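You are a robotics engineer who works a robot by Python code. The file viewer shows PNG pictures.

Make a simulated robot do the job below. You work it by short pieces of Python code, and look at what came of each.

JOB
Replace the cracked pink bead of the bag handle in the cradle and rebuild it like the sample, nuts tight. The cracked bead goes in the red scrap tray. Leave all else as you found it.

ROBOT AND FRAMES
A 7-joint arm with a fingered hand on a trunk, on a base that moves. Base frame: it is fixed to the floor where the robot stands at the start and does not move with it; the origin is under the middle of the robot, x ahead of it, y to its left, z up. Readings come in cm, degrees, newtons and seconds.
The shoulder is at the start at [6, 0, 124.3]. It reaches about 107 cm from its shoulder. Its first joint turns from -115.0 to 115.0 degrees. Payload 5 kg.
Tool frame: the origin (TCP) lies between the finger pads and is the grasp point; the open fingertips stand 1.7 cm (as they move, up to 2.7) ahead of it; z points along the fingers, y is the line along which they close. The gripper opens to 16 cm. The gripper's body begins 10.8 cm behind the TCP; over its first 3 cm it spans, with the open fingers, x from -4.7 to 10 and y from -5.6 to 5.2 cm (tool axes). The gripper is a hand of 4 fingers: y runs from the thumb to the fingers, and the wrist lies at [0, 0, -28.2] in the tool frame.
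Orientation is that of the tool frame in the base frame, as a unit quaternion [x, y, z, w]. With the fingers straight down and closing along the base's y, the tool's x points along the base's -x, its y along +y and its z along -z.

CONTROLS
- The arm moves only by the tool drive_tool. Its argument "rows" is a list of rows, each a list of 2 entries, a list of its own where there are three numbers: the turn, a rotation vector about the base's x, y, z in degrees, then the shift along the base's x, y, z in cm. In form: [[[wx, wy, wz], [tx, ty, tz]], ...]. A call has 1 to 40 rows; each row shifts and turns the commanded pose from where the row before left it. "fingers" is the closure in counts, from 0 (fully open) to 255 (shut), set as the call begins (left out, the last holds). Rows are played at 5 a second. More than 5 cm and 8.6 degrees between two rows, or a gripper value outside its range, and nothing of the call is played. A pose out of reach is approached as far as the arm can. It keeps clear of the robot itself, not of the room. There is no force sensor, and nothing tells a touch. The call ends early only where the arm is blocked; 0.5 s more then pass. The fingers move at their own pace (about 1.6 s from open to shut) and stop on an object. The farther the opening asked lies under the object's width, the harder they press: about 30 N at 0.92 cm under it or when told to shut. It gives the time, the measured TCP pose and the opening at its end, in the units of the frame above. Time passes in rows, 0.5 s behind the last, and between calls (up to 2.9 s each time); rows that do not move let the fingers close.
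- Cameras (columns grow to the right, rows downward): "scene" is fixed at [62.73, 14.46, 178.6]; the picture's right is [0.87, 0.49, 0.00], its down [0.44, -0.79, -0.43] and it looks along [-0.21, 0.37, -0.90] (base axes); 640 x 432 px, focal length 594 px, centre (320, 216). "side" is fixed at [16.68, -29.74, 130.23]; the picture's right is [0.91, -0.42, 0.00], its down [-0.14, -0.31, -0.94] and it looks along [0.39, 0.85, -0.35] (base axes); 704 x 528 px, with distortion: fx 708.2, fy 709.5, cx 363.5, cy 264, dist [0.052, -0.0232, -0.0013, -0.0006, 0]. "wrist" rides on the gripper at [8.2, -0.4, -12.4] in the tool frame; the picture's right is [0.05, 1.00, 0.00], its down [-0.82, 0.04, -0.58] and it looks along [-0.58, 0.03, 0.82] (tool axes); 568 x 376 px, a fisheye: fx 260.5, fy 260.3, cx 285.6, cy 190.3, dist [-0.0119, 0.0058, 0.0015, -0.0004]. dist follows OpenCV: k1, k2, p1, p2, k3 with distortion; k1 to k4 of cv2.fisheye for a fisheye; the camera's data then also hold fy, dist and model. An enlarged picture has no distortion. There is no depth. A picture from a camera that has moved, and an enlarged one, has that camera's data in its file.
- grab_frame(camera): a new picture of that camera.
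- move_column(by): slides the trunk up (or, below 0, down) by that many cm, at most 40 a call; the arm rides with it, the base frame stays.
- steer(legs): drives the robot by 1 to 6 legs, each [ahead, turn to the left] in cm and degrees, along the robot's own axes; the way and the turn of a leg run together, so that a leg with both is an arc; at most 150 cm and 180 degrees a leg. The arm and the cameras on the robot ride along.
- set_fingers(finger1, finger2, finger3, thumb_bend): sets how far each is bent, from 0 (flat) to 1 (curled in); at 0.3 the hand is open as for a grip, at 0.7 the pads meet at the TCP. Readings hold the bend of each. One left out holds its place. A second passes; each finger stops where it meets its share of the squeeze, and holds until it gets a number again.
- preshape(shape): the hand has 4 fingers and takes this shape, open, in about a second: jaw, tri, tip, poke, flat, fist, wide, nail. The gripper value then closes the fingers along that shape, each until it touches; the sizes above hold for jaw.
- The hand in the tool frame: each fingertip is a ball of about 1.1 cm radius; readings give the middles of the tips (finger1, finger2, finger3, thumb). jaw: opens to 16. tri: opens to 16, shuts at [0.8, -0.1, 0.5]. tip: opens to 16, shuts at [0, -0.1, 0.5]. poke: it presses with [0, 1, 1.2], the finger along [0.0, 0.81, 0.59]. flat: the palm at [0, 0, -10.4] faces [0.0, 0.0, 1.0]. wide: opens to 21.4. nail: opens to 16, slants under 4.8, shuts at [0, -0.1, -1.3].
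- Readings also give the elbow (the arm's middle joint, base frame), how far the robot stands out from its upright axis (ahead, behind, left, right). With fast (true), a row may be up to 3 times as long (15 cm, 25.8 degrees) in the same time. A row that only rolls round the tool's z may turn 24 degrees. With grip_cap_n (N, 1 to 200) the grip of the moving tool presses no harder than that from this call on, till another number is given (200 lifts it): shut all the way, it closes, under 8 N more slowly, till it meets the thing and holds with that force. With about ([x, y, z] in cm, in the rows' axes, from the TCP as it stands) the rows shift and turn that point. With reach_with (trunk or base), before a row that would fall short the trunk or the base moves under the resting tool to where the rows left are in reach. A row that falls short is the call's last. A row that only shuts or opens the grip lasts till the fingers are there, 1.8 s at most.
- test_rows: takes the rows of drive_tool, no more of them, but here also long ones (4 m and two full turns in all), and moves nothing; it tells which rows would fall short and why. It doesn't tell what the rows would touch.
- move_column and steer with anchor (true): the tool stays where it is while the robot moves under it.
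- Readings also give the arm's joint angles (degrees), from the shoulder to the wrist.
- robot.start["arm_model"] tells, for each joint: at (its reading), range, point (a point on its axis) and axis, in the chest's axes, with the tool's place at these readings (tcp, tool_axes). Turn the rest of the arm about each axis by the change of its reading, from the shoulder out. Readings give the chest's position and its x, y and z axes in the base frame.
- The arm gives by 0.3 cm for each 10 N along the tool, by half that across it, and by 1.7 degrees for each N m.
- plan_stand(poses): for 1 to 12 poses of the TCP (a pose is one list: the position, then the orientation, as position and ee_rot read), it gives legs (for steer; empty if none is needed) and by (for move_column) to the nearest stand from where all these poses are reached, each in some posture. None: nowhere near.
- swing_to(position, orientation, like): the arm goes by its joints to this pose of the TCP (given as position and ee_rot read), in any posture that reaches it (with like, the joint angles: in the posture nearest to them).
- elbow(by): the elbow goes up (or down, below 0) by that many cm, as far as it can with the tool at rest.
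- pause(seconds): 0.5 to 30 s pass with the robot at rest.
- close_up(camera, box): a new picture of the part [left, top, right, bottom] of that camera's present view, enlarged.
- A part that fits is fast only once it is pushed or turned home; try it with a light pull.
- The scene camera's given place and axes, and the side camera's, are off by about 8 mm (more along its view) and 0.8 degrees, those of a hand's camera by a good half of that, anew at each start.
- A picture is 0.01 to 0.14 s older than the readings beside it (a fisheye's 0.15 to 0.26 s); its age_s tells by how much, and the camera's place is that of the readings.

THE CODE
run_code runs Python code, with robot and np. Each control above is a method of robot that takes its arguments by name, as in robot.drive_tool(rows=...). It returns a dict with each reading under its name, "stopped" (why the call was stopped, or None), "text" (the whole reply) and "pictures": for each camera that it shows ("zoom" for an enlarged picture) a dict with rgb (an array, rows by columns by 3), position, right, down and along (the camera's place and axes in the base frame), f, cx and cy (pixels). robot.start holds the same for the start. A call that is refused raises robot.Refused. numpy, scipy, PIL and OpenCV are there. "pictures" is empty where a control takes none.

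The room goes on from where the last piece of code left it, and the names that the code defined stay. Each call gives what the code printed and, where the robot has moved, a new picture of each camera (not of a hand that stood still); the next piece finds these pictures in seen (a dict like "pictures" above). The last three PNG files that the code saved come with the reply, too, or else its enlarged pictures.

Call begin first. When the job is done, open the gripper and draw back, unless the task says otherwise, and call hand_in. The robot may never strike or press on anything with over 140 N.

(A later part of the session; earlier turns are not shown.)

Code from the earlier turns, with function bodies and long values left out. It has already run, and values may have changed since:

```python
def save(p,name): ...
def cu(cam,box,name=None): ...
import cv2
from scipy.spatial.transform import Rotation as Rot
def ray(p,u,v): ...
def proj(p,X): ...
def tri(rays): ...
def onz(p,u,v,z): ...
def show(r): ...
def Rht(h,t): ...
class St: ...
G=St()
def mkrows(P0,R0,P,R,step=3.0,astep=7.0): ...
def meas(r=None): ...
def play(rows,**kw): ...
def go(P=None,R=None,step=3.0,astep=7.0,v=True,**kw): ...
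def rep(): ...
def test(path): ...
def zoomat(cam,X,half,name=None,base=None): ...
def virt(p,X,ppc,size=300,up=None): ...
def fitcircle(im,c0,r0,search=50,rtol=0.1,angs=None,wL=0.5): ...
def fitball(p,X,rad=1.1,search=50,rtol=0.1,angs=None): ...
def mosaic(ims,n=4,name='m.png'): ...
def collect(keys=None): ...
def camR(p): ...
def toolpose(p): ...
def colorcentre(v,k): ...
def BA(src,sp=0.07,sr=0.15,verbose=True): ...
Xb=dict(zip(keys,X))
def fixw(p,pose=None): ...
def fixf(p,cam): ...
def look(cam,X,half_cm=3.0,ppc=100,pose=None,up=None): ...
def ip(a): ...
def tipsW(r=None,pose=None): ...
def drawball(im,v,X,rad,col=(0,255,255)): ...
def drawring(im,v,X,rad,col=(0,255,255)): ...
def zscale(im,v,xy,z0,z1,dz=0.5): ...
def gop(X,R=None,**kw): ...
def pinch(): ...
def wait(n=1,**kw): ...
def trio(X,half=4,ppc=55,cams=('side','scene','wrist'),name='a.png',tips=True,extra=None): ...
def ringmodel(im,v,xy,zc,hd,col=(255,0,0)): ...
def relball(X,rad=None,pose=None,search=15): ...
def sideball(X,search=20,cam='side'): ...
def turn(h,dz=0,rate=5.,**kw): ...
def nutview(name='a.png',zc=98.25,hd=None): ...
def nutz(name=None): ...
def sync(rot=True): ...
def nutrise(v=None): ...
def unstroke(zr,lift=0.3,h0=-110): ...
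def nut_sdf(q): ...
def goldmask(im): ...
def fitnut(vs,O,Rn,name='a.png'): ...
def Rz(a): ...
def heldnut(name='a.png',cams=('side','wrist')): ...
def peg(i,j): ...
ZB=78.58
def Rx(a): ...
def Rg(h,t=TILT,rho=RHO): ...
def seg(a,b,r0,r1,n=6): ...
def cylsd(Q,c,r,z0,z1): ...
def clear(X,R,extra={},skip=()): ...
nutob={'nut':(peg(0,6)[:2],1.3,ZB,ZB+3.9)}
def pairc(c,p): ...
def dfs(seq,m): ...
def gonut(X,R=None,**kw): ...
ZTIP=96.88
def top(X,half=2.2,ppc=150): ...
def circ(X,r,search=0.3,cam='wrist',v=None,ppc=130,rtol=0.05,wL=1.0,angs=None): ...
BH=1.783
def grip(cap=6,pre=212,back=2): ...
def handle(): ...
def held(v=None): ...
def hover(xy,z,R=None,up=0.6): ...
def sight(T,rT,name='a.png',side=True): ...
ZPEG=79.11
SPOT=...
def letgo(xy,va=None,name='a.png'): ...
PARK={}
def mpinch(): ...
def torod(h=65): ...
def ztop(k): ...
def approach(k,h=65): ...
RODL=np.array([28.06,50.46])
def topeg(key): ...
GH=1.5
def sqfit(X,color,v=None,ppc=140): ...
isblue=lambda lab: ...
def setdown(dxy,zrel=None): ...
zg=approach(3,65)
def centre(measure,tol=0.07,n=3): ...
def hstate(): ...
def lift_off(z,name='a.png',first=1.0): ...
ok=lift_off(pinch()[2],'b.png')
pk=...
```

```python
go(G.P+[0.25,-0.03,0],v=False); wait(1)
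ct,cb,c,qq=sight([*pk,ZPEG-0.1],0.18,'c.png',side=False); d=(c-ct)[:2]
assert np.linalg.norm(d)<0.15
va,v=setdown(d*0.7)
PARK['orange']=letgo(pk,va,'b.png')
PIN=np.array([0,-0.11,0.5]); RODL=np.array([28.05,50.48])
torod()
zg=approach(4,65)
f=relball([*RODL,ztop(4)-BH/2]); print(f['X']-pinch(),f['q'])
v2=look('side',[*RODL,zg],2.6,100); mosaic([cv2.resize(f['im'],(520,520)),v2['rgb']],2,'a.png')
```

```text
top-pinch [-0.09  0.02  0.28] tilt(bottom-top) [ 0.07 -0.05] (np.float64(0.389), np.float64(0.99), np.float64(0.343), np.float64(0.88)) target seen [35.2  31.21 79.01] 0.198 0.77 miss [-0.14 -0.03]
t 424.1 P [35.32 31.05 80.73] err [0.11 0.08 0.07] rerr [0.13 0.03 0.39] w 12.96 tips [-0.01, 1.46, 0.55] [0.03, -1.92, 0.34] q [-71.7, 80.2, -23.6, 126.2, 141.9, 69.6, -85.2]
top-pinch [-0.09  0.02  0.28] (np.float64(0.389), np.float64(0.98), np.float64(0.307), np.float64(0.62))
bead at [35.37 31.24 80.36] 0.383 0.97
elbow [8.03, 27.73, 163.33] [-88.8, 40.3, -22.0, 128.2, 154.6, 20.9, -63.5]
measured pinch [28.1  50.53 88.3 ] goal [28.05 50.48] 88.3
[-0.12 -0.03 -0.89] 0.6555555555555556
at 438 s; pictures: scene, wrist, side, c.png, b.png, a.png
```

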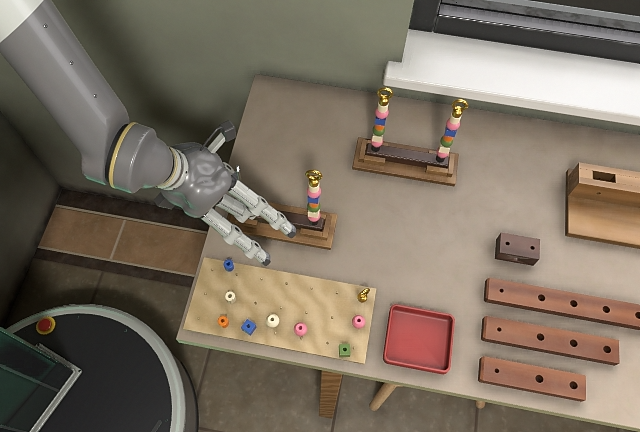

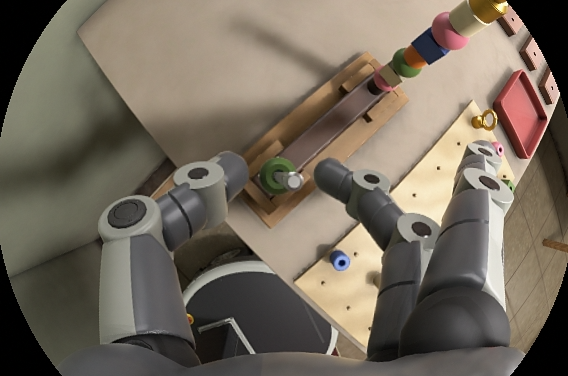

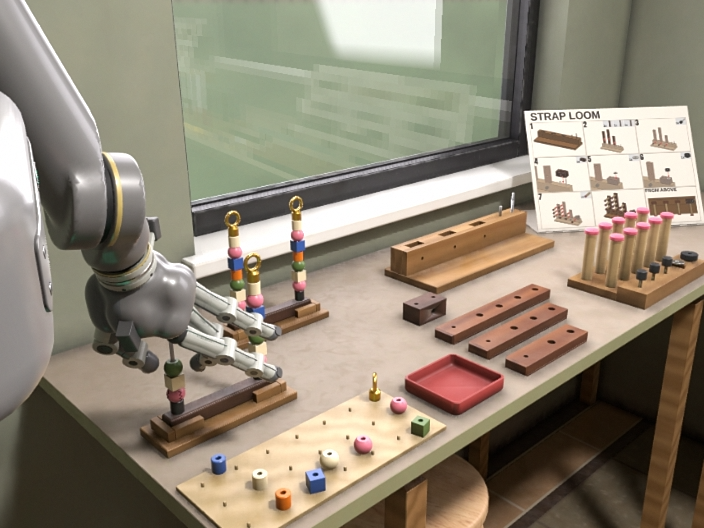

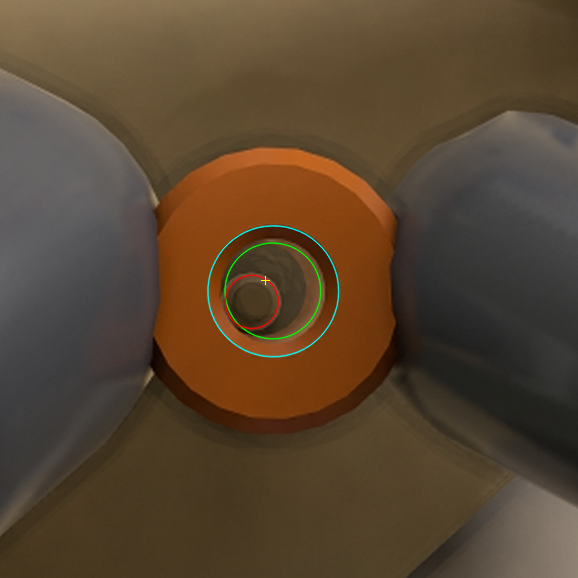

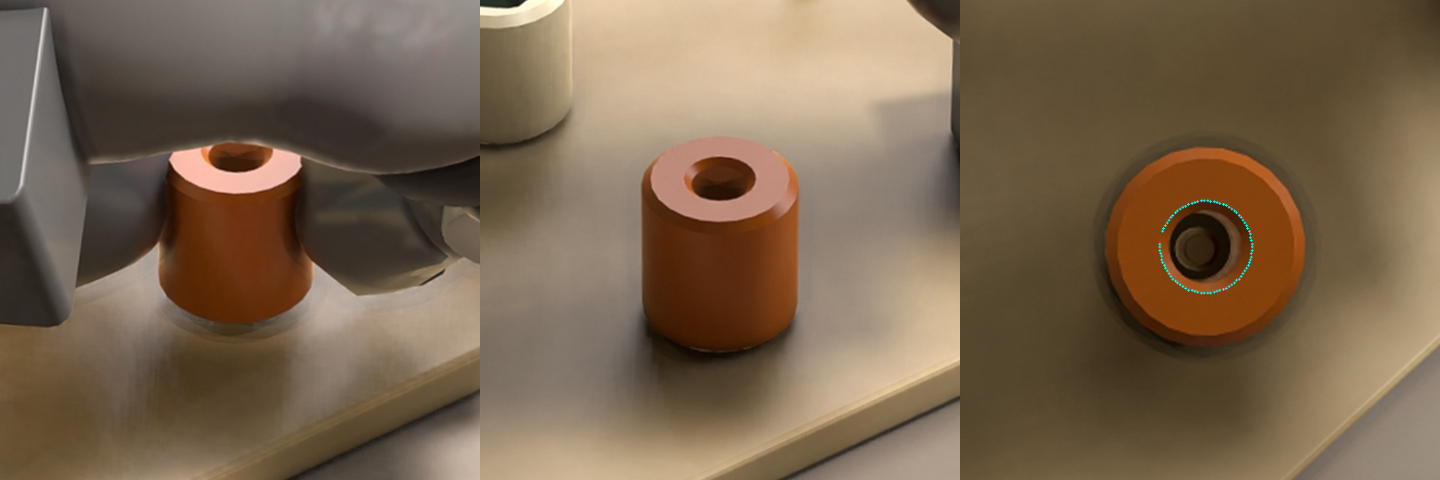

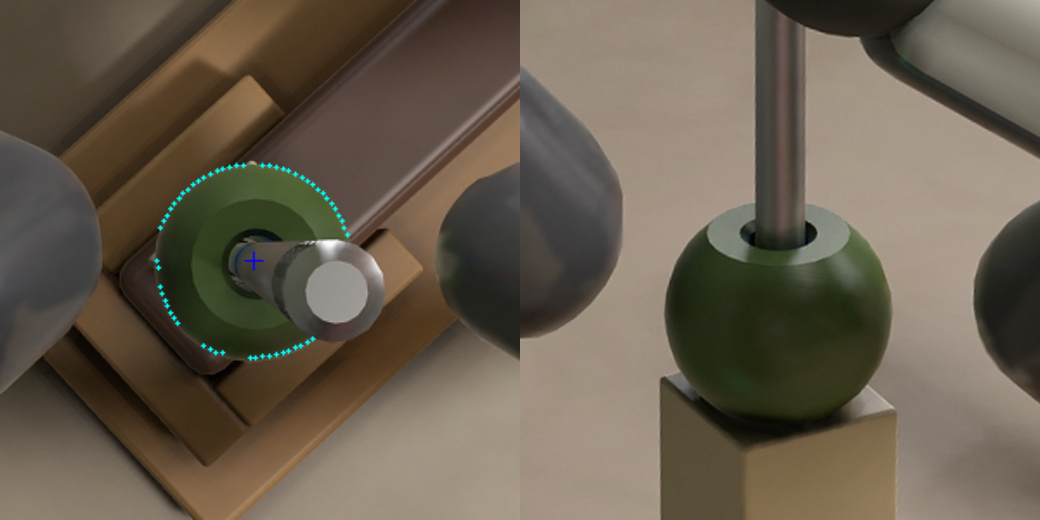

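```python
def ballxy(X):
    f=relball(X); return f['o']+f['d']*(X[2]-f['o'][2])/f['d'][2]
go(G.P+[0,0,-0.08],v=False)
centre(lambda:ballxy([*RODL,ztop(4)-BH/2]))
grip(); print(hstate())
ok=lift_off(pinch()[2],'b.png')
if ok: pk,(ct,cb,c,qq)=topeg('green'); print((c-ct)[:2])
```

```text
off [-0.11 -0.01]; off [0.06 0.01]; 
grip w 1.77 tips [[2.93, 11.79, -1.01], [-0.03, 1.96, 0.6], [-2.98, 10.86, -0.09], [-0.05, -2.28, 0.38]] [0.08, 0.66, 0.15, 0.65]
(array([-0.07, -0.02,  0.51]), array([-0.08,  0.02,  0.49]))
z 89.2 [-0.04 -0.01  0.46] [-0.08  0.02  0.54] | z 91.6 [-0.05  0.02  0.53] [-0.04  0.01  0.59] | z 94.0 [-0.05 -0.01  0.59] [-0.05  0.02  0.56] | z 96.4 [-0.05 -0.01  0.6 ] [-0.05  0.02  0.53] | z 98.8 [-0.05 -0.01  0.6 ] [-0.05  0.02  0.5 ] | z 99.4 [-0.05 -0.01  0.6 ] [-0.05  0.02  0.52] | 
top-pinch [ 0.07 -0.05  0.28] tilt(bottom-top) [ 0.1  -0.05] (np.float64(0.39), np.float64(0.96), np.float64(0.331), np.float64(0.47)) target seen [28.18 50.47 96.76] 0.271 0.51 miss [0.   0.05]
t 460.8 P [29.44 35.92 81.46] err [-0.11  2.06 -0.08] rerr [-0.03 -0.15  1.98] w 12.99 tips [-0.03, 1.96, 0.6] [-0.01, -2.09, 0.46] q [-92.5, 79.1, -23.2, 127.1, 162.4, 57.1, -63.9]
(array([-0.16,  2.08, -0.04]), array([-0.04, -0.05,  1.97]))
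top-pinch [ 0.06 -0.06  0.28] tilt(bottom-top) [ 0.04 -0.03] (np.float64(0.389), np.float64(0.98), np.float64(0.304), np.float64(0.47)) target seen [29.62 34.17 79.01] 0.203 0.68 miss [ 0.05 -1.95]
[ 0.09 -1.98]
at 461 s; pictures: scene, wrist, side, b.png, a.png
```

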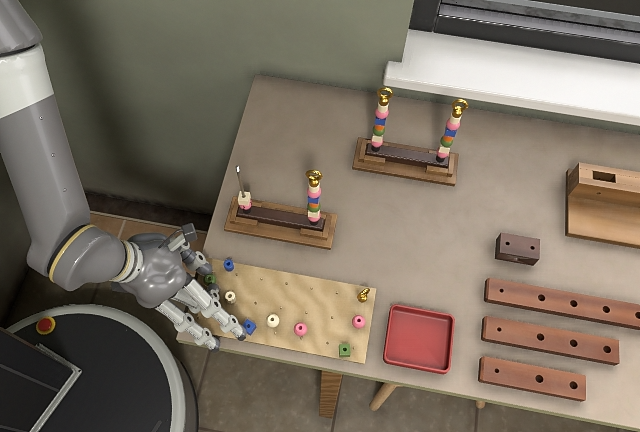

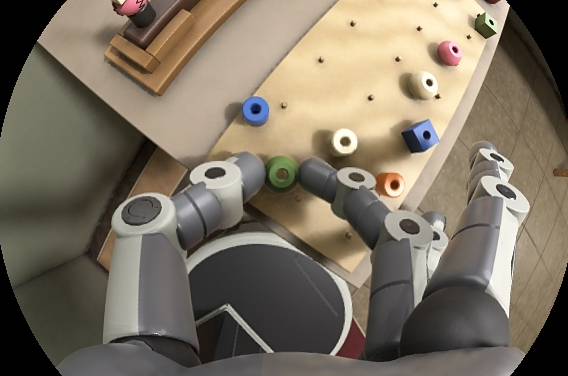

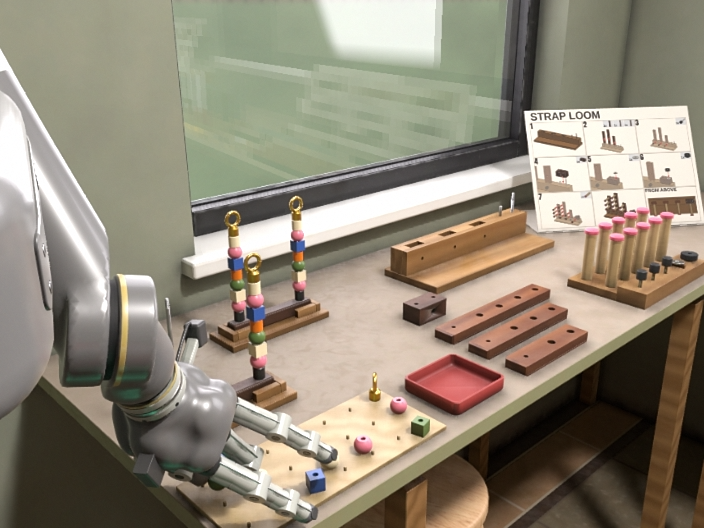

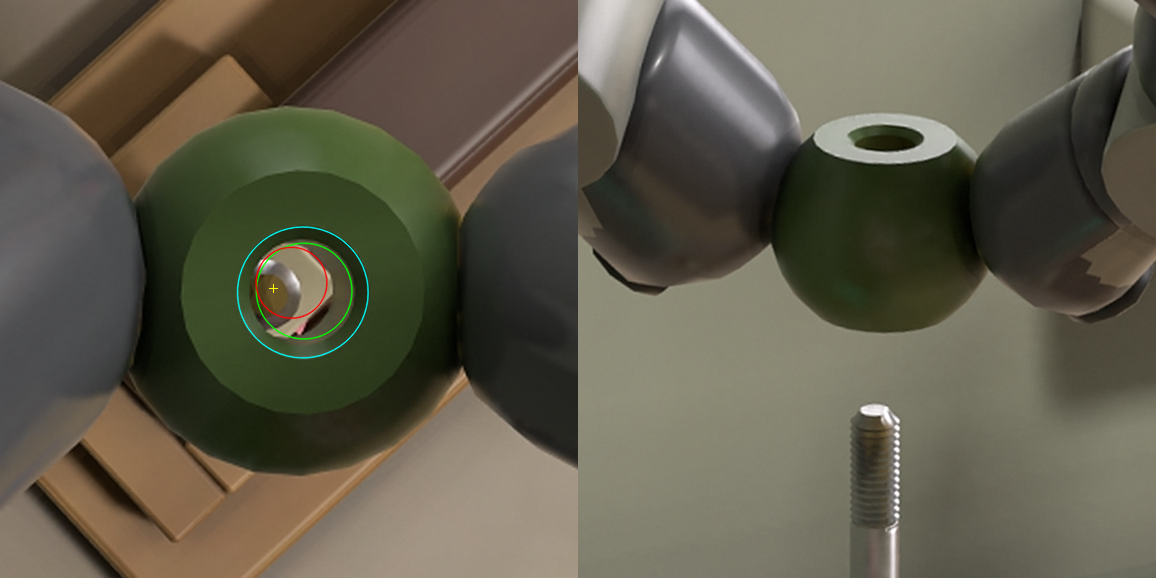

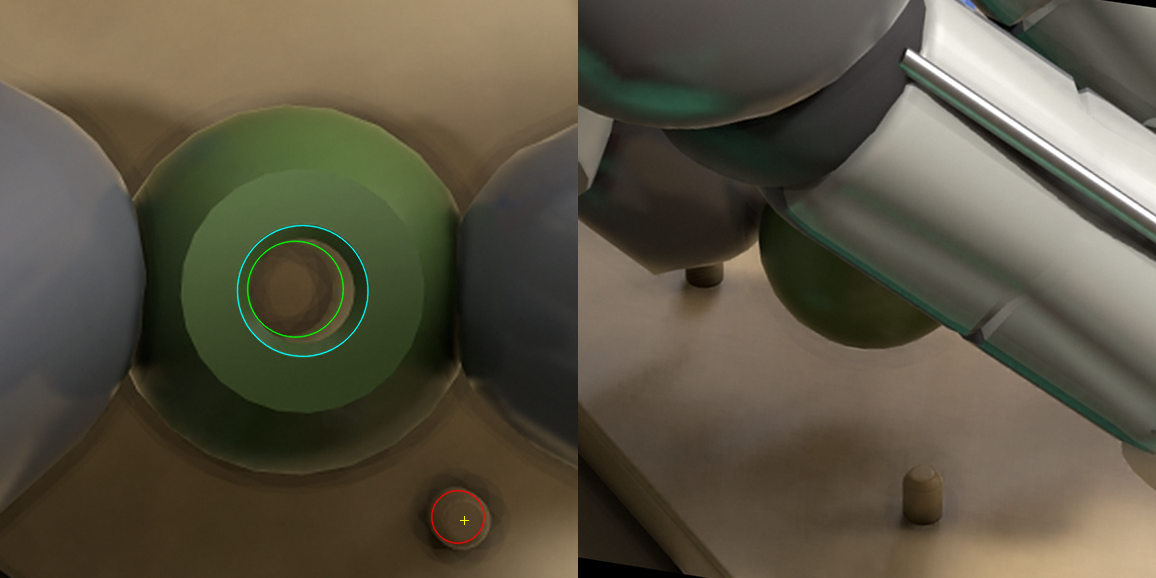

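```python
def play(rows,**kw):
    for i in range(0,len(rows),40):
        ch=rows[i:i+40]
        r=robot.drive_tool(rows=ch,**kw); G.r=r
        for w,d in ch:
            G.P=G.P+np.array(d); G.R=Rot.from_rotvec(w,degrees=True).as_matrix()@G.R
        Pm,Rm=meas()
        if r['stopped'] or np.linalg.norm(Pm-G.P)>0.7 or np.linalg.norm(Rot.from_matrix(Rm@G.R.T).as_rotvec(degrees=True))>2:
            print('OFF',Pm-G.P,r['stopped']); G.P,G.R=meas(); raise RuntimeError('short: '+r['text'])
    return r
def pp(X,R): return (np.array(X,float)-R@PIN,R)
for h in (52,57,62):
    print(h); test([pp([*peg(1,0)[:2],81.1],Rg(h)),pp([*peg(1,0)[:2],80.2],Rg(h))])
parked={k:(PARK[k][:2],r_,ZB,ZB+1.78) for k,r_ in dict(creamcyl=0.85,pink=1.05,blue=1.25,orange=0.85).items()}; parked.update(nutob)
for ij in [(1,0),(2,0),(0,0),(0,2),(0,3),(0,4),(1,4)]:
    print(ij,[(h,round(float(clear([*peg(*ij)[:2],ZB+1.6],Rg(h),parked)[0]),1),clear([*peg(*ij)[:2],ZB+1.6],Rg(h),parked)[1]) for h in (50,55,60,65,75,85,95,105)])
```

```text
52
every row is in reach
fingertips at the last pose, as now bent (base frame): [[40.0, 27.8, 83.5], [31.2, 32.9, 80.1], [36.3, 24.8, 79.6], [28.1, 35.3, 80.2]]
57
every row is in reach
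fingertips at the last pose, as now bent (base frame): [[40.5, 28.8, 83.5], [31.3, 33.0, 80.1], [37.1, 25.4, 79.6], [28.0, 35.2, 80.2]]
62
every row is in reach
fingertips at the last pose, as now bent (base frame): [[40.9, 29.7, 83.5], [31.4, 33.2, 80.1], [37.8, 26.1, 79.6], [27.9, 35.0, 80.2]]
(1, 0) [(50, 1.2, 'orange'), (55, 1.0, 'orange'), (60, 0.8, 'orange'), (65, 0.7, 'orange'), (75, 0.4, 'orange'), (85, 0.2, 'creamcyl'), (95, -0.8, 'blue'), (105, -0.9, 'blue')]
(2, 0) [(50, 1.9, 'orange'), (55, 1.7, 'orange'), (60, 1.4, 'orange'), (65, 1.1, 'orange'), (75, 0.6, 'orange'), (85, 0.1, 'orange'), (95, -0.3, 'orange'), (105, -0.6, 'orange')]
(0, 0) [(50, 0.6, 'orange'), (55, -0.2, 'orange'), (60, -0.8, 'orange'), (65, -0.9, 'orange'), (75, -0.7, 'blue'), (85, -0.8, 'blue'), (95, -0.4, 'cream'), (105, 0.4, 'cream')]
(0, 2) [(50, -0.1, 'blue'), (55, 0.2, 'blue'), (60, 0.6, 'top'), (65, 0.4, 'cream'), (75, 0.3, 'cream'), (85, 0.6, 'top'), (95, 0.6, 'top'), (105, 0.6, 'top')]
(0, 3) [(50, 0.6, 'top'), (55, 0.6, 'top'), (60, 0.6, 'top'), (65, 0.6, 'top'), (75, 0.6, 'top'), (85, 0.3, 'green'), (95, 0.1, 'nut'), (105, -0.5, 'pink')]
(0, 4) [(50, 0.6, 'top'), (55, 0.6, 'top'), (60, 0.4, 'green'), (65, -0.6, 'green'), (75, -1.3, 'green'), (85, -0.0, 'green'), (95, -0.5, 'pink'), (105, -0.9, 'pink')]
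(1, 4) [(50, 1.9, 'green'), (55, 1.6, 'green'), (60, 1.4, 'green'), (65, 1.4, 'green'), (75, 1.0, 'green'), (85, -0.3, 'green'), (95, -0.8, 'green'), (105, -0.1, 'green')]
at 461 s; pictures: scene, wrist, side
```

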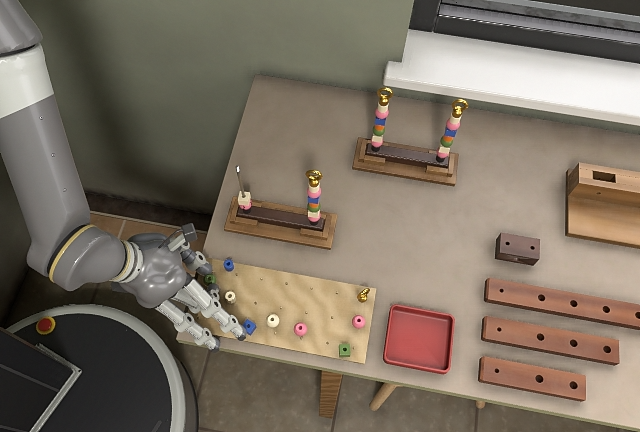

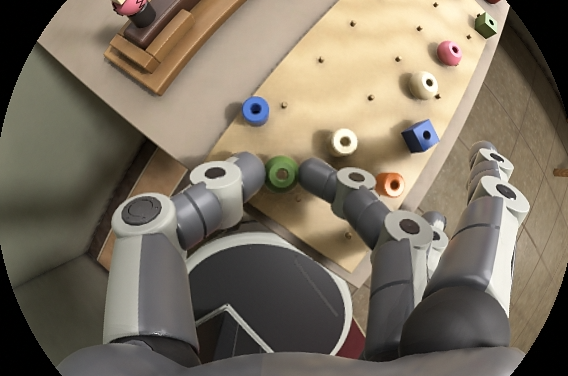

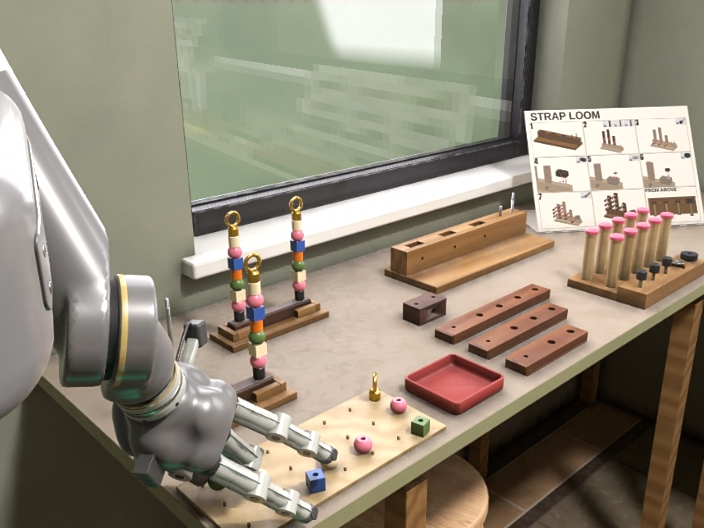

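```python
SPOT['green']=((1,0),57)
go(G.P+[0,0,0.8],v=False)
hover(pk,ZPEG+0.5+GH,Rg(57),up=0.8); rep(); print(sync())
ct,cb,c,qq=sight([*pk,ZPEG-0.1],0.18); print((c-ct)[:2])
```

```text
t 463.4 P [29.55 33.77 81.54] err [-0.03 -0.08 -0.  ] rerr [-0.23 -0.18 -0.41] w 12.99 tips [-0.03, 1.96, 0.6] [-0.01, -2.09, 0.46] q [-91.3, 80.0, -24.1, 129.7, 158.1, 62.9, -67.1]
(array([ 0.04, -0.05, -0.02]), array([-0.29, -0.17, -0.38]))
top-pinch [ 0.06 -0.05  0.28] tilt(bottom-top) [ 0.09 -0.05] (np.float64(0.389), np.float64(0.97), np.float64(0.328), np.float64(0.5)) target seen [29.66 34.06 79.01] 0.2 0.69 miss [-0.14  0.05]
[-0.05 -0.01]
at 463 s; pictures: scene, wrist, side, a.png
```

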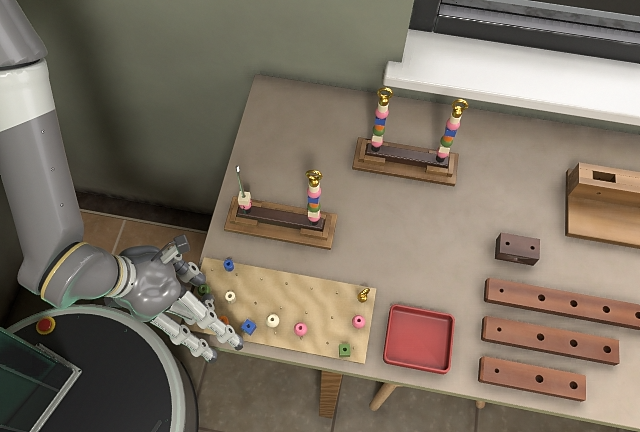

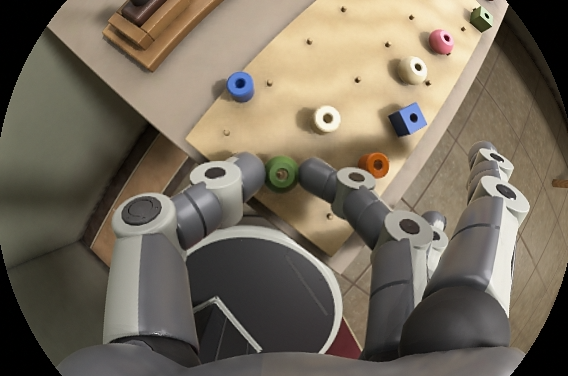

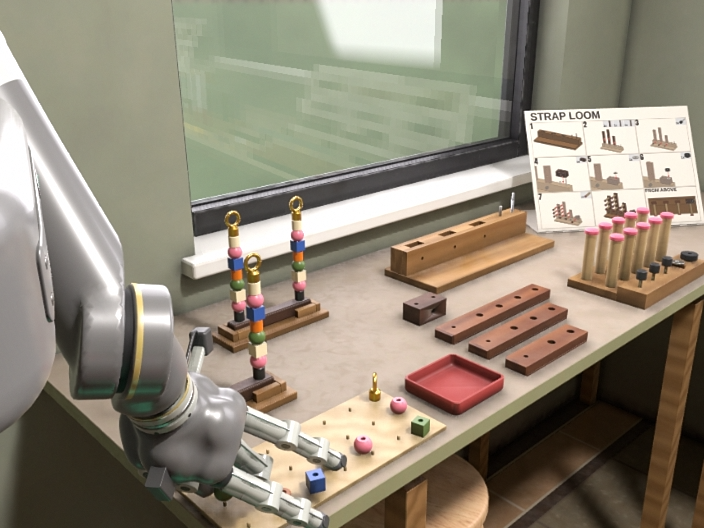

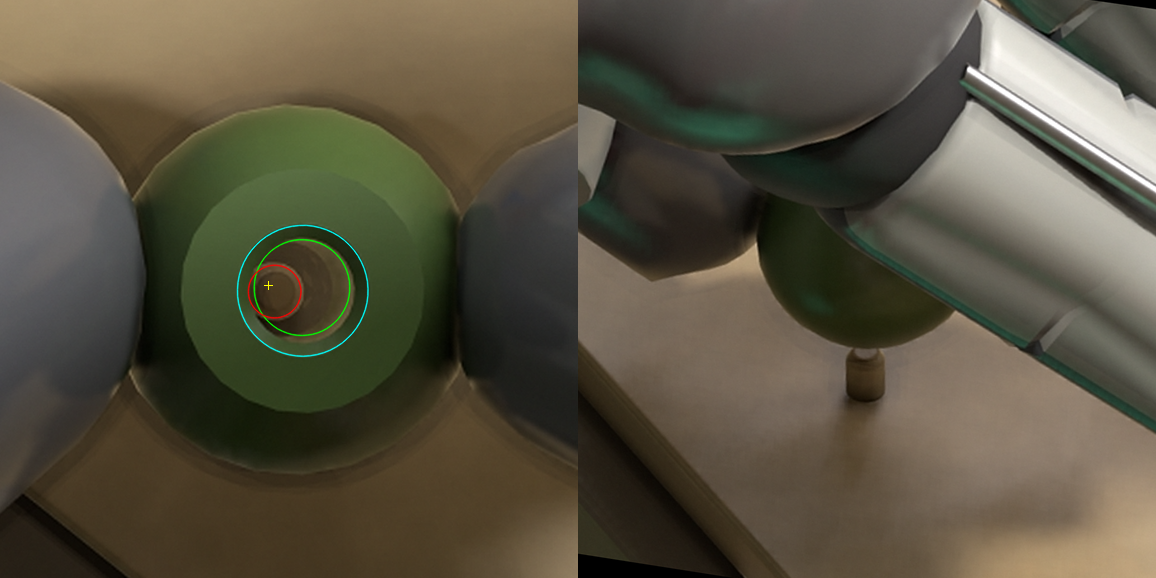

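```python
va,v=setdown(np.array([-0.04,0.0]))
PARK['green']=letgo(pk,va,'b.png')
gop([*pk,87],step=1.5,v=False)
gop([34,39,92],Rg(65),step=2,v=False)
torod()
gop([*RODL,98.5],Rg(65),step=1.0); wait(1)
iscream=lambda lab:(lab[...,0]>120)&(lab[...,2]>135)&(lab[...,1]<135)
v=top([*RODL,ztop(5)],2.0,140); save(v,'a.png')
```

```text
t 465.3 P [29.48 33.83 80.67] err [-0.06 -0.02  0.01] rerr [ 0.01  0.09 -0.01] w 12.97 tips [-0.03, 1.96, 0.6] [-0.01, -2.09, 0.46] q [-91.3, 81.1, -23.7, 128.7, 158.6, 62.9, -67.1]
top-pinch [ 0.07 -0.06  0.28] (np.float64(0.389), np.float64(0.98), np.float64(0.293), np.float64(0.5))
bead at [29.71 34.05 80.36] 0.385 0.97
elbow [9.36, 27.23, 163.55] [-85.9, 39.4, -18.7, 128.1, 160.2, 20.0, -69.7]
t 476.9 P [28.05 50.27 98.94] err [0.03 0.06 0.01] rerr [0.14 0.08 0.24] w 3.81 tips [-0.06, 2.93, 0.6] [-0.02, -3.07, 0.43] q [-89.4, 46.7, -22.3, 126.4, 154.9, 26.1, -63.9]
at 477 s; pictures: scene, wrist, side, b.png, a.png
```

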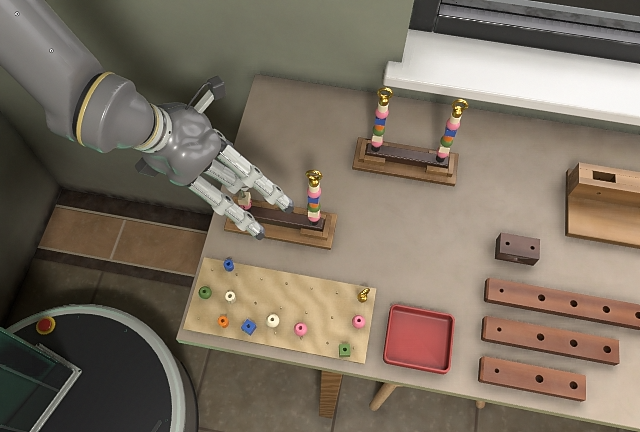

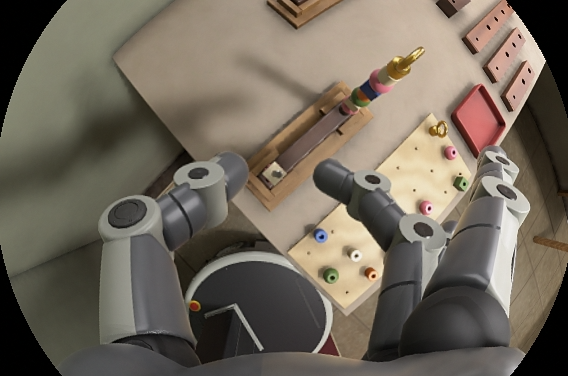

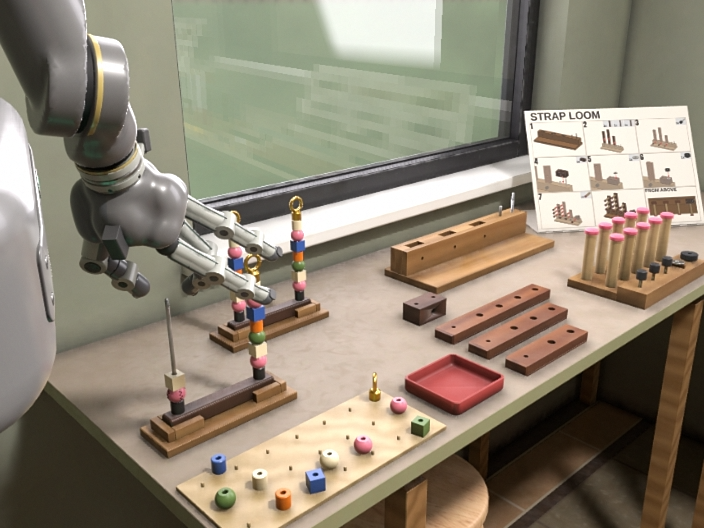

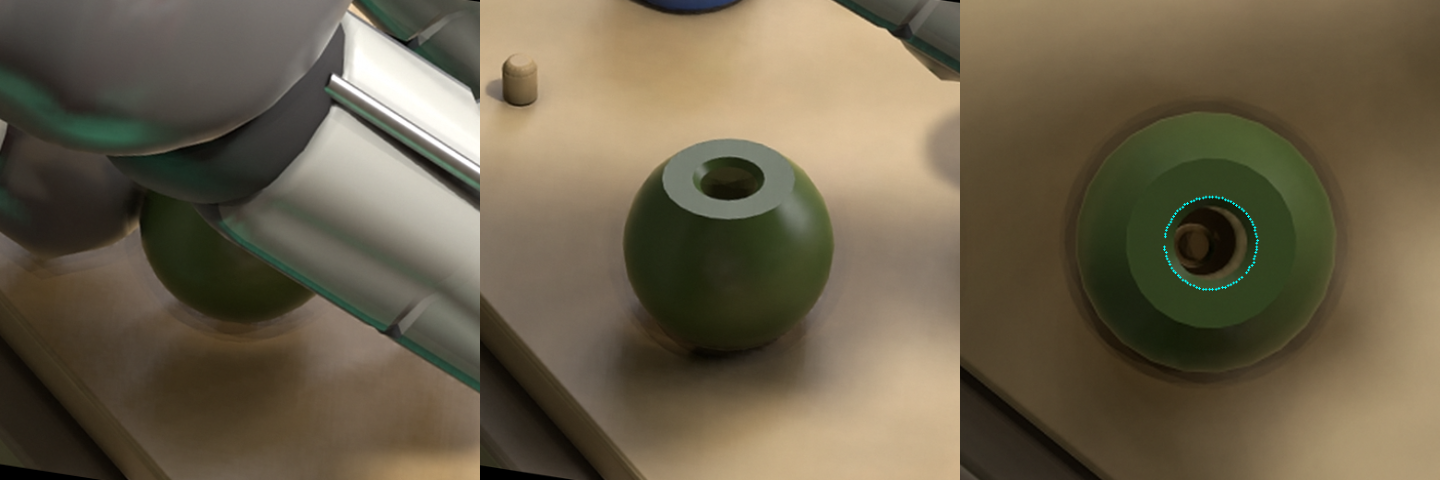

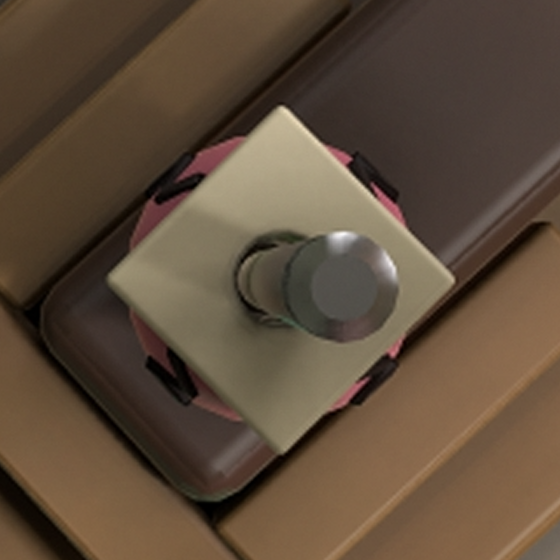

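```python
cs=np.array([onz(v,*p,ztop(5)) for p in [(283,104),(457,282),(281,456),(106,280)]])
e=np.diff(np.vstack([cs,cs[:1]]),axis=0); print(np.degrees(np.arctan2(e[:,1],e[:,0]))%90,np.linalg.norm(e,axis=1),cs.mean(0))
for hh in (45,40,35,28,22):
    print(hh); test([pp([*RODL,86.5],Rg(65)),pp([*RODL,86.5],Rg(hh))])
print([(h,clear([*RODL,86.5],Rg(h),skip=['rodL'])) for h in (22,35,45)])
```

```text
[20.44 20.66 20.83 20.89] [1.78 1.77 1.77 1.78] [28.06 50.47 86.81]
45
every row is in reach
fingertips at the last pose, as now bent (base frame): [[37.8, 42.5, 90.1], [30.2, 48.3, 86.5], [34.1, 39.2, 86.8], [25.9, 52.5, 86.4]]
40
would fall short: row 2 (row 2: the arm would meet the robot's body; short by 0.0 cm and 6.0 degrees; another posture of the arm reaches the last pose; with reach_with the robot looks for a place from which the rows are in reach)
fingertips at the last pose, as now bent (base frame): [[37.1, 41.7, 90.1], [30.0, 48.1, 86.5], [33.1, 38.7, 86.8], [26.1, 52.7, 86.4]]
35
would fall short: row 2 (row 2: the arm would meet the robot's body; short by 0.0 cm and 12.0 degrees; another posture of the arm reaches the last pose; with reach_with the robot looks for a place from which the rows are in reach)
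fingertips at the last pose, as now bent (base frame): [[36.3, 40.9, 90.1], [29.8, 48.0, 86.5], [32.1, 38.3, 86.8], [26.3, 52.9, 86.4]]
28
would fall short: row 2 (row 2: the arm would meet the robot's body; short by 0.1 cm and 18.0 degrees; another posture of the arm reaches the last pose; with reach_with the robot looks for a place from which the rows are in reach)
fingertips at the last pose, as now bent (base frame): [[35.1, 40.0, 90.1], [29.5, 47.8, 86.5], [30.6, 37.9, 86.8], [26.6, 53.1, 86.4]]
22
would fall short: row 2 (row 2: the arm would meet the robot's body; short by 0.1 cm and 24.0 degrees; another posture of the arm reaches the last pose; with reach_with the robot looks for a place from which the rows are in reach)
fingertips at the last pose, as now bent (base frame): [[33.9, 39.3, 90.1], [29.2, 47.6, 86.5], [29.2, 37.7, 86.8], [26.9, 53.2, 86.4]]
[(22, (np.float64(4.65533817762099), 'blue')), (35, (np.float64(4.577769857115539), 'blue')), (45, (np.float64(4.927724330634174), 'blue'))]
at 477 s; pictures: scene, wrist, side
```

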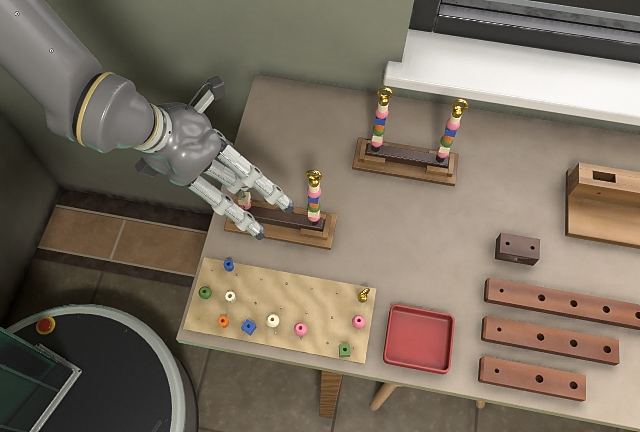

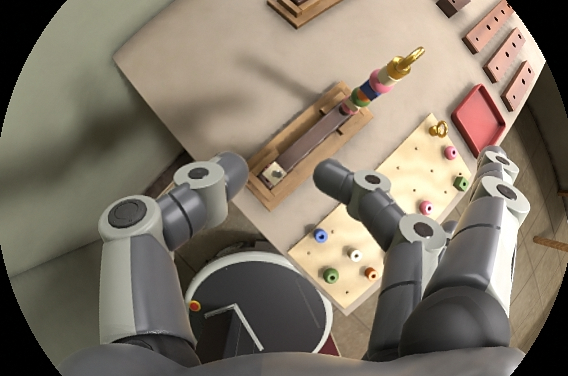

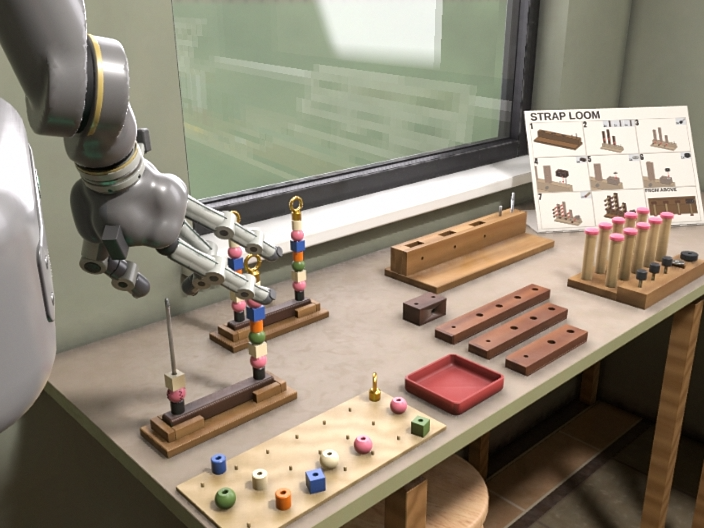

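```python
def spin(h0,h1,rate=3.):
    X=pinch(); n=int(np.ceil(abs(h1-h0)/rate)); rows=[]; P0=G.P.copy()
    for i in range(1,n+1):
        Pn=X-Rz((h1-h0)*i/n)@G.R@PIN; rows.append([[0,0,(h1-h0)/n],(Pn-P0).tolist()]); P0=Pn
    play(rows)
def cubefit(k,color):
    c,w,h,a,v=sqfit(np.r_[RODL,ztop(k)],color); print('cube',c-pinch(),round(w,2),round(h,2),'angle',round(a,1)); return c,a,v
zg=approach(5,48)
v=top([*RODL,ztop(5)],2.6,100)
wait(1,fingers=208); wait(3,fingers=255,grip_cap_n=3); print(G.r['gripper_width'],hstate())
v1=top([*RODL,ztop(5)],2.6,100)
spin(48,75); print(hstate())
wait(2,fingers=194)
spin(75,50,5); wait(1)
v2=top([*RODL,ztop(5)],2.6,100)
mosaic([v['rgb'],v1['rgb'],v2['rgb']],3,'a.png'); print(hstate())
```

```text
measured pinch [28.16 50.52 86.65] goal [28.05 50.48] 86.52
1.44 (array([ 0.18, -0.22,  0.27]), array([-0.04,  0.02,  0.57]))
(array([-0.04, -0.02,  0.46]), array([0.  , 0.  , 0.59]))
(array([-0.05, -0.03,  0.53]), array([-0.02,  0.01,  0.66]))
at 492 s; pictures: scene, wrist, side, a.png
```

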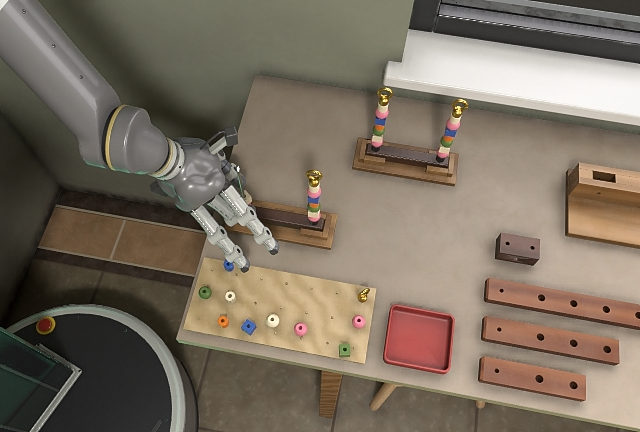

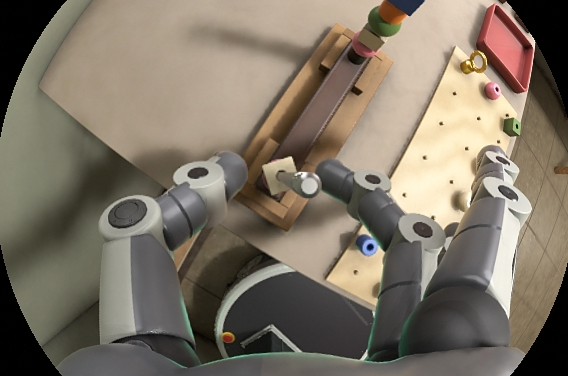

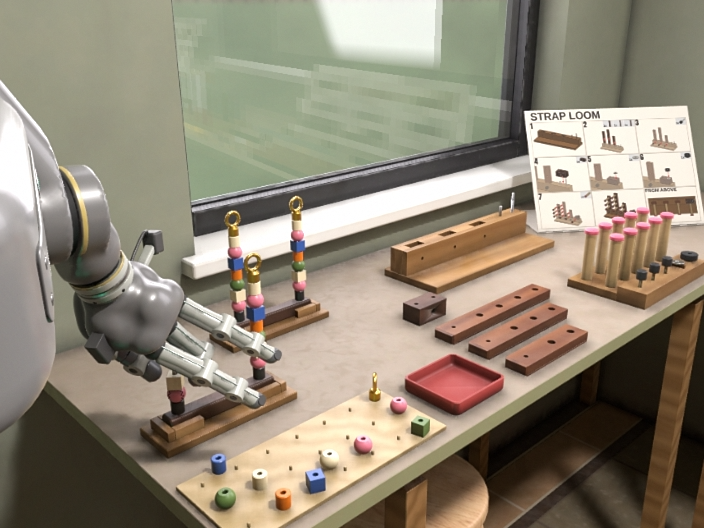

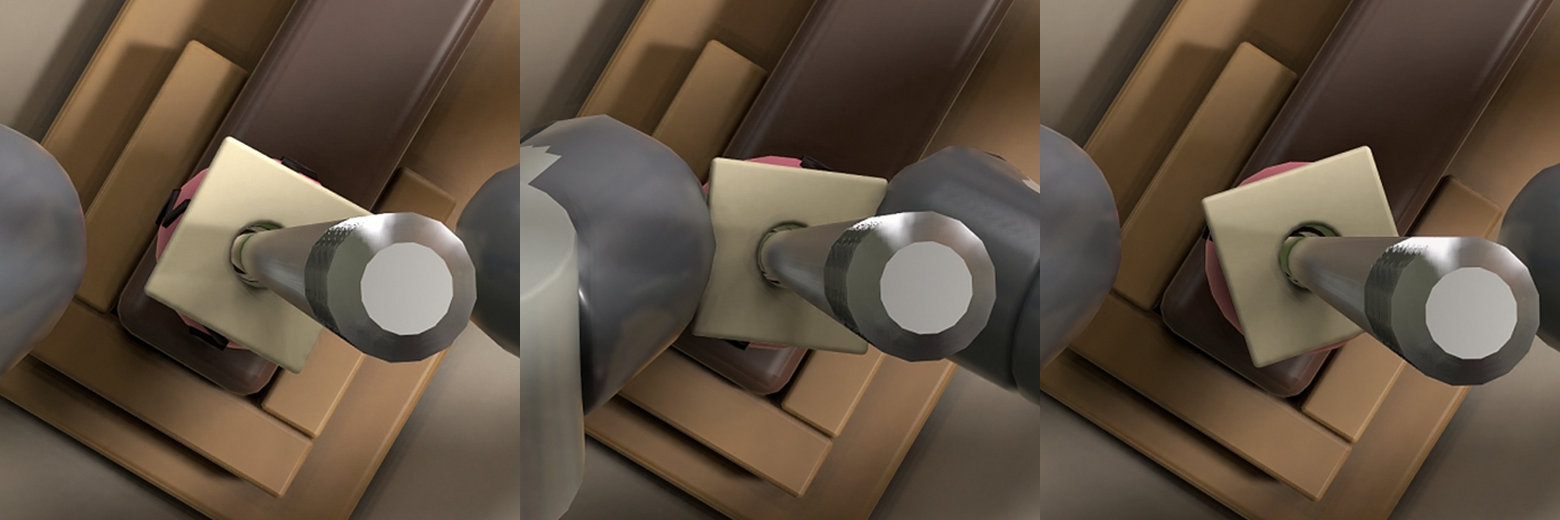

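```python
spin(50,68,5); wait(1)
iscream=lambda lab:(lab[...,0]>105)&(lab[...,2]>138)&(lab[...,1]<133)
c,a,v=cubefit(5,iscream); save(v,'c.png')
assert abs(a-68)<8
centre(lambda:cubefit(5,iscream)[0])
m=mpinch(); print(m); go(G.P+[0,0,zg-m[2]],v=False)
grip(); print(hstate())
ok=lift_off(zg,'b.png')
def topeg(key,via=None):
    (i,j),h=SPOT[key]; pk=peg(i,j)[:2]
    X=pinch(); gop([*X[:2],102.8],step=1.2,v=False)
    if pk[0]<34:
        gop([35,38,102.8],Rg(65),step=2.5,v=False); gop([35,36,88],step=2.5,v=False); gop([*pk,86],Rg(h),step=2,v=False)
    else: gop([*pk,102.8],Rg(h),step=2.5,v=False)
    hover(pk,ZPEG+0.5+GH); rep(); print(sync())
    return pk,sight([*pk,ZPEG-0.1],0.18)
parked['green']=(PARK['green'][:2],1.05,ZB,ZB+1.78)
print([(h,clear([*peg(2,0)[:2],ZB+1.6],Rg(h),parked)) for h in (55,60,65,70)])
test([pp([*RODL,102.8],Rg(65)),pp([35,38,102.8],Rg(65)),pp([35,36,88],Rg(65)),pp([*peg(2,0)[:2],86],Rg(65)),pp([*peg(2,0)[:2],80.2],Rg(65))])
```

```text
cube [-0.04 -0.09  0.15] 1.77 1.77 angle 69.2
cube [-0.05 -0.09  0.15] 1.78 1.77 angle 69.2
off [-0.05 -0.09]; cube [-0.    0.    0.15] 1.77 1.76 angle 69.2
off [-0.  0.]; 
[28.08 50.49 86.64]
grip w 1.47 tips [[3.02, 12.01, -1.05], [-0.1, 1.74, 0.6], [-2.97, 11.96, -1.15], [0.03, -1.97, 0.47]] [0.06, 0.67, 0.06, 0.66]
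(array([-0.04, -0.01,  0.5 ]), array([-0.02,  0.01,  0.64]))
z 87.5 [-0.01  0.11  0.2 ] [-0.02  0.01  0.86] | z 89.9 [-0.1   0.07  0.27] [-0.02  0.01  0.9 ] | z 92.3 [-0.04 -0.01  0.6 ] [-0.02  0.01  0.92] | z 94.7 [-0.04 -0.01  0.59] [-0.02  0.01  0.9 ] | z 97.1 [-0.04 -0.01  0.59] [-0.02  0.01  0.83] | z 99.4 [-0.04 -0.01  0.59] [-0.02  0.01  0.84] | 
top-pinch [-0.03 -0.08  0.28] tilt(bottom-top) [ 0.02 -0.02] (np.float64(0.363), np.float64(0.6), np.float64(0.311), np.float64(0.53)) target seen [28.12 50.46 96.76] 0.239 0.52 miss [-0.    0.12]
[(55, (np.float64(0.25973228106432655), 'green')), (60, (np.float64(0.5446124721335317), 'green')), (65, (np.float64(0.8298688284805669), 'green')), (70, (np.float64(0.8550693643567291), 'orange'))]
every row is in reach
fingertips at the last pose, as now bent (base frame): [[42.6, 26.1, 83.5], [32.6, 29.2, 80.1], [40.4, 21.5, 80.4], [29.2, 30.7, 80.1]]
at 511 s; pictures: scene, wrist, side, c.png, b.png
```

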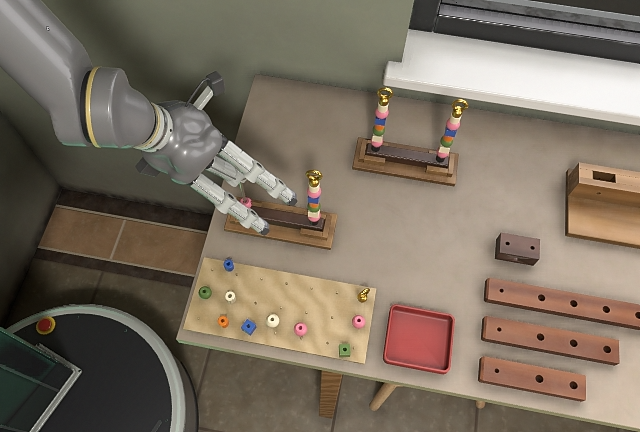

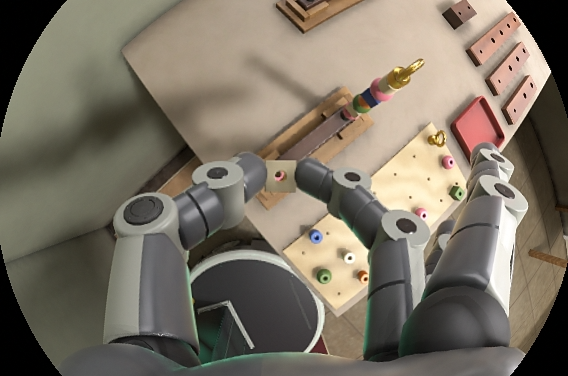

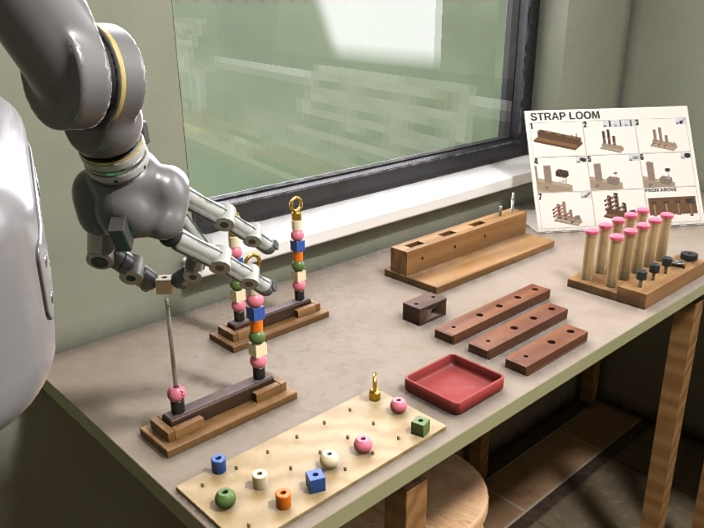

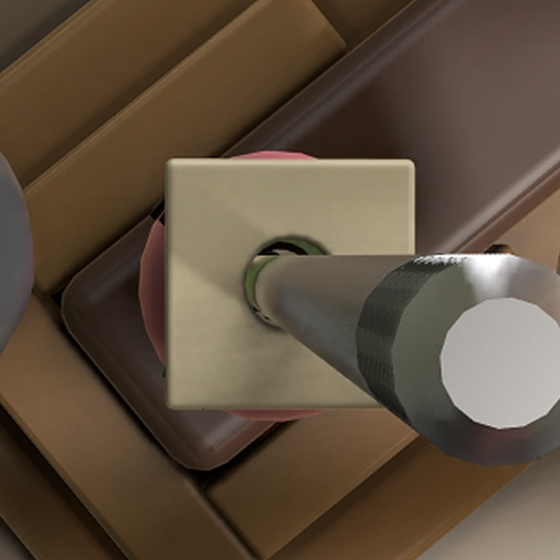

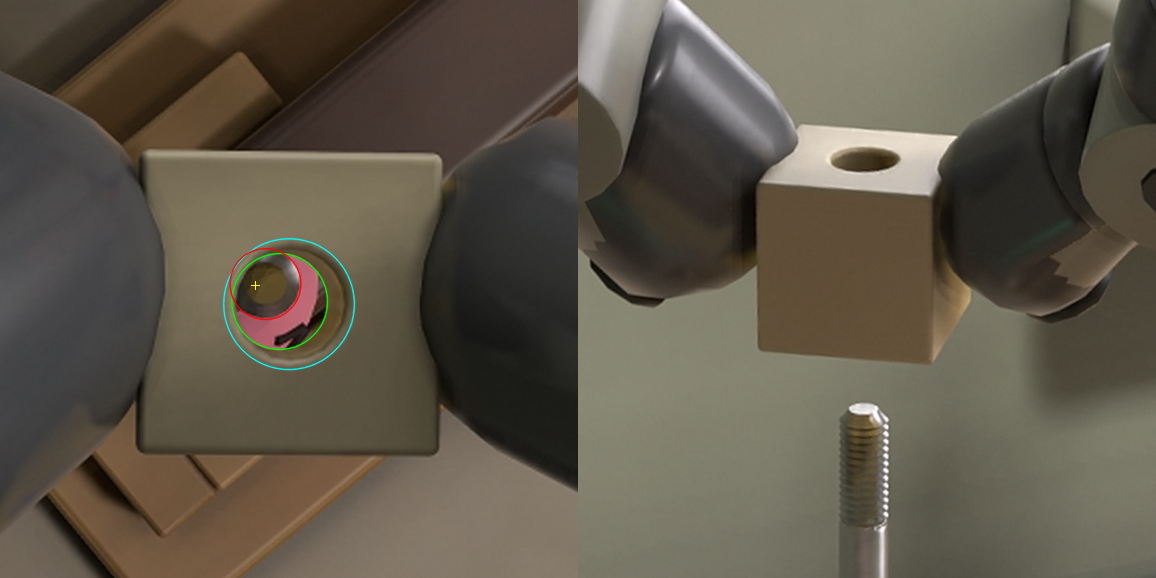

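```python
SPOT['creamcube']=((2,0),67)
pk,(ct,cb,c,qq)=topeg('creamcube'); print((c-ct)[:2])
```

```text
t 518.8 P [31.13 29.75 81.52] err [ 0.06  0.15 -0.02] rerr [0.01 0.13 0.05] w 13.02 tips [-0.1, 1.74, 0.6] [0.03, -1.97, 0.47] q [-85.9, 85.1, -28.4, 131.7, 142.3, 78.9, -78.1]
(array([0.04, 0.11, 0.02]), array([0.03, 0.19, 0.09]))
top-pinch [-0.02 -0.08  0.28] tilt(bottom-top) [ 0.01 -0.01] (np.float64(0.363), np.float64(0.61), np.float64(0.314), np.float64(0.67)) target seen [31.03 29.64 79.01] 0.191 0.63 miss [-0.05 -0.14]
[-0.04 -0.15]
at 519 s; pictures: scene, wrist, side, a.png
```

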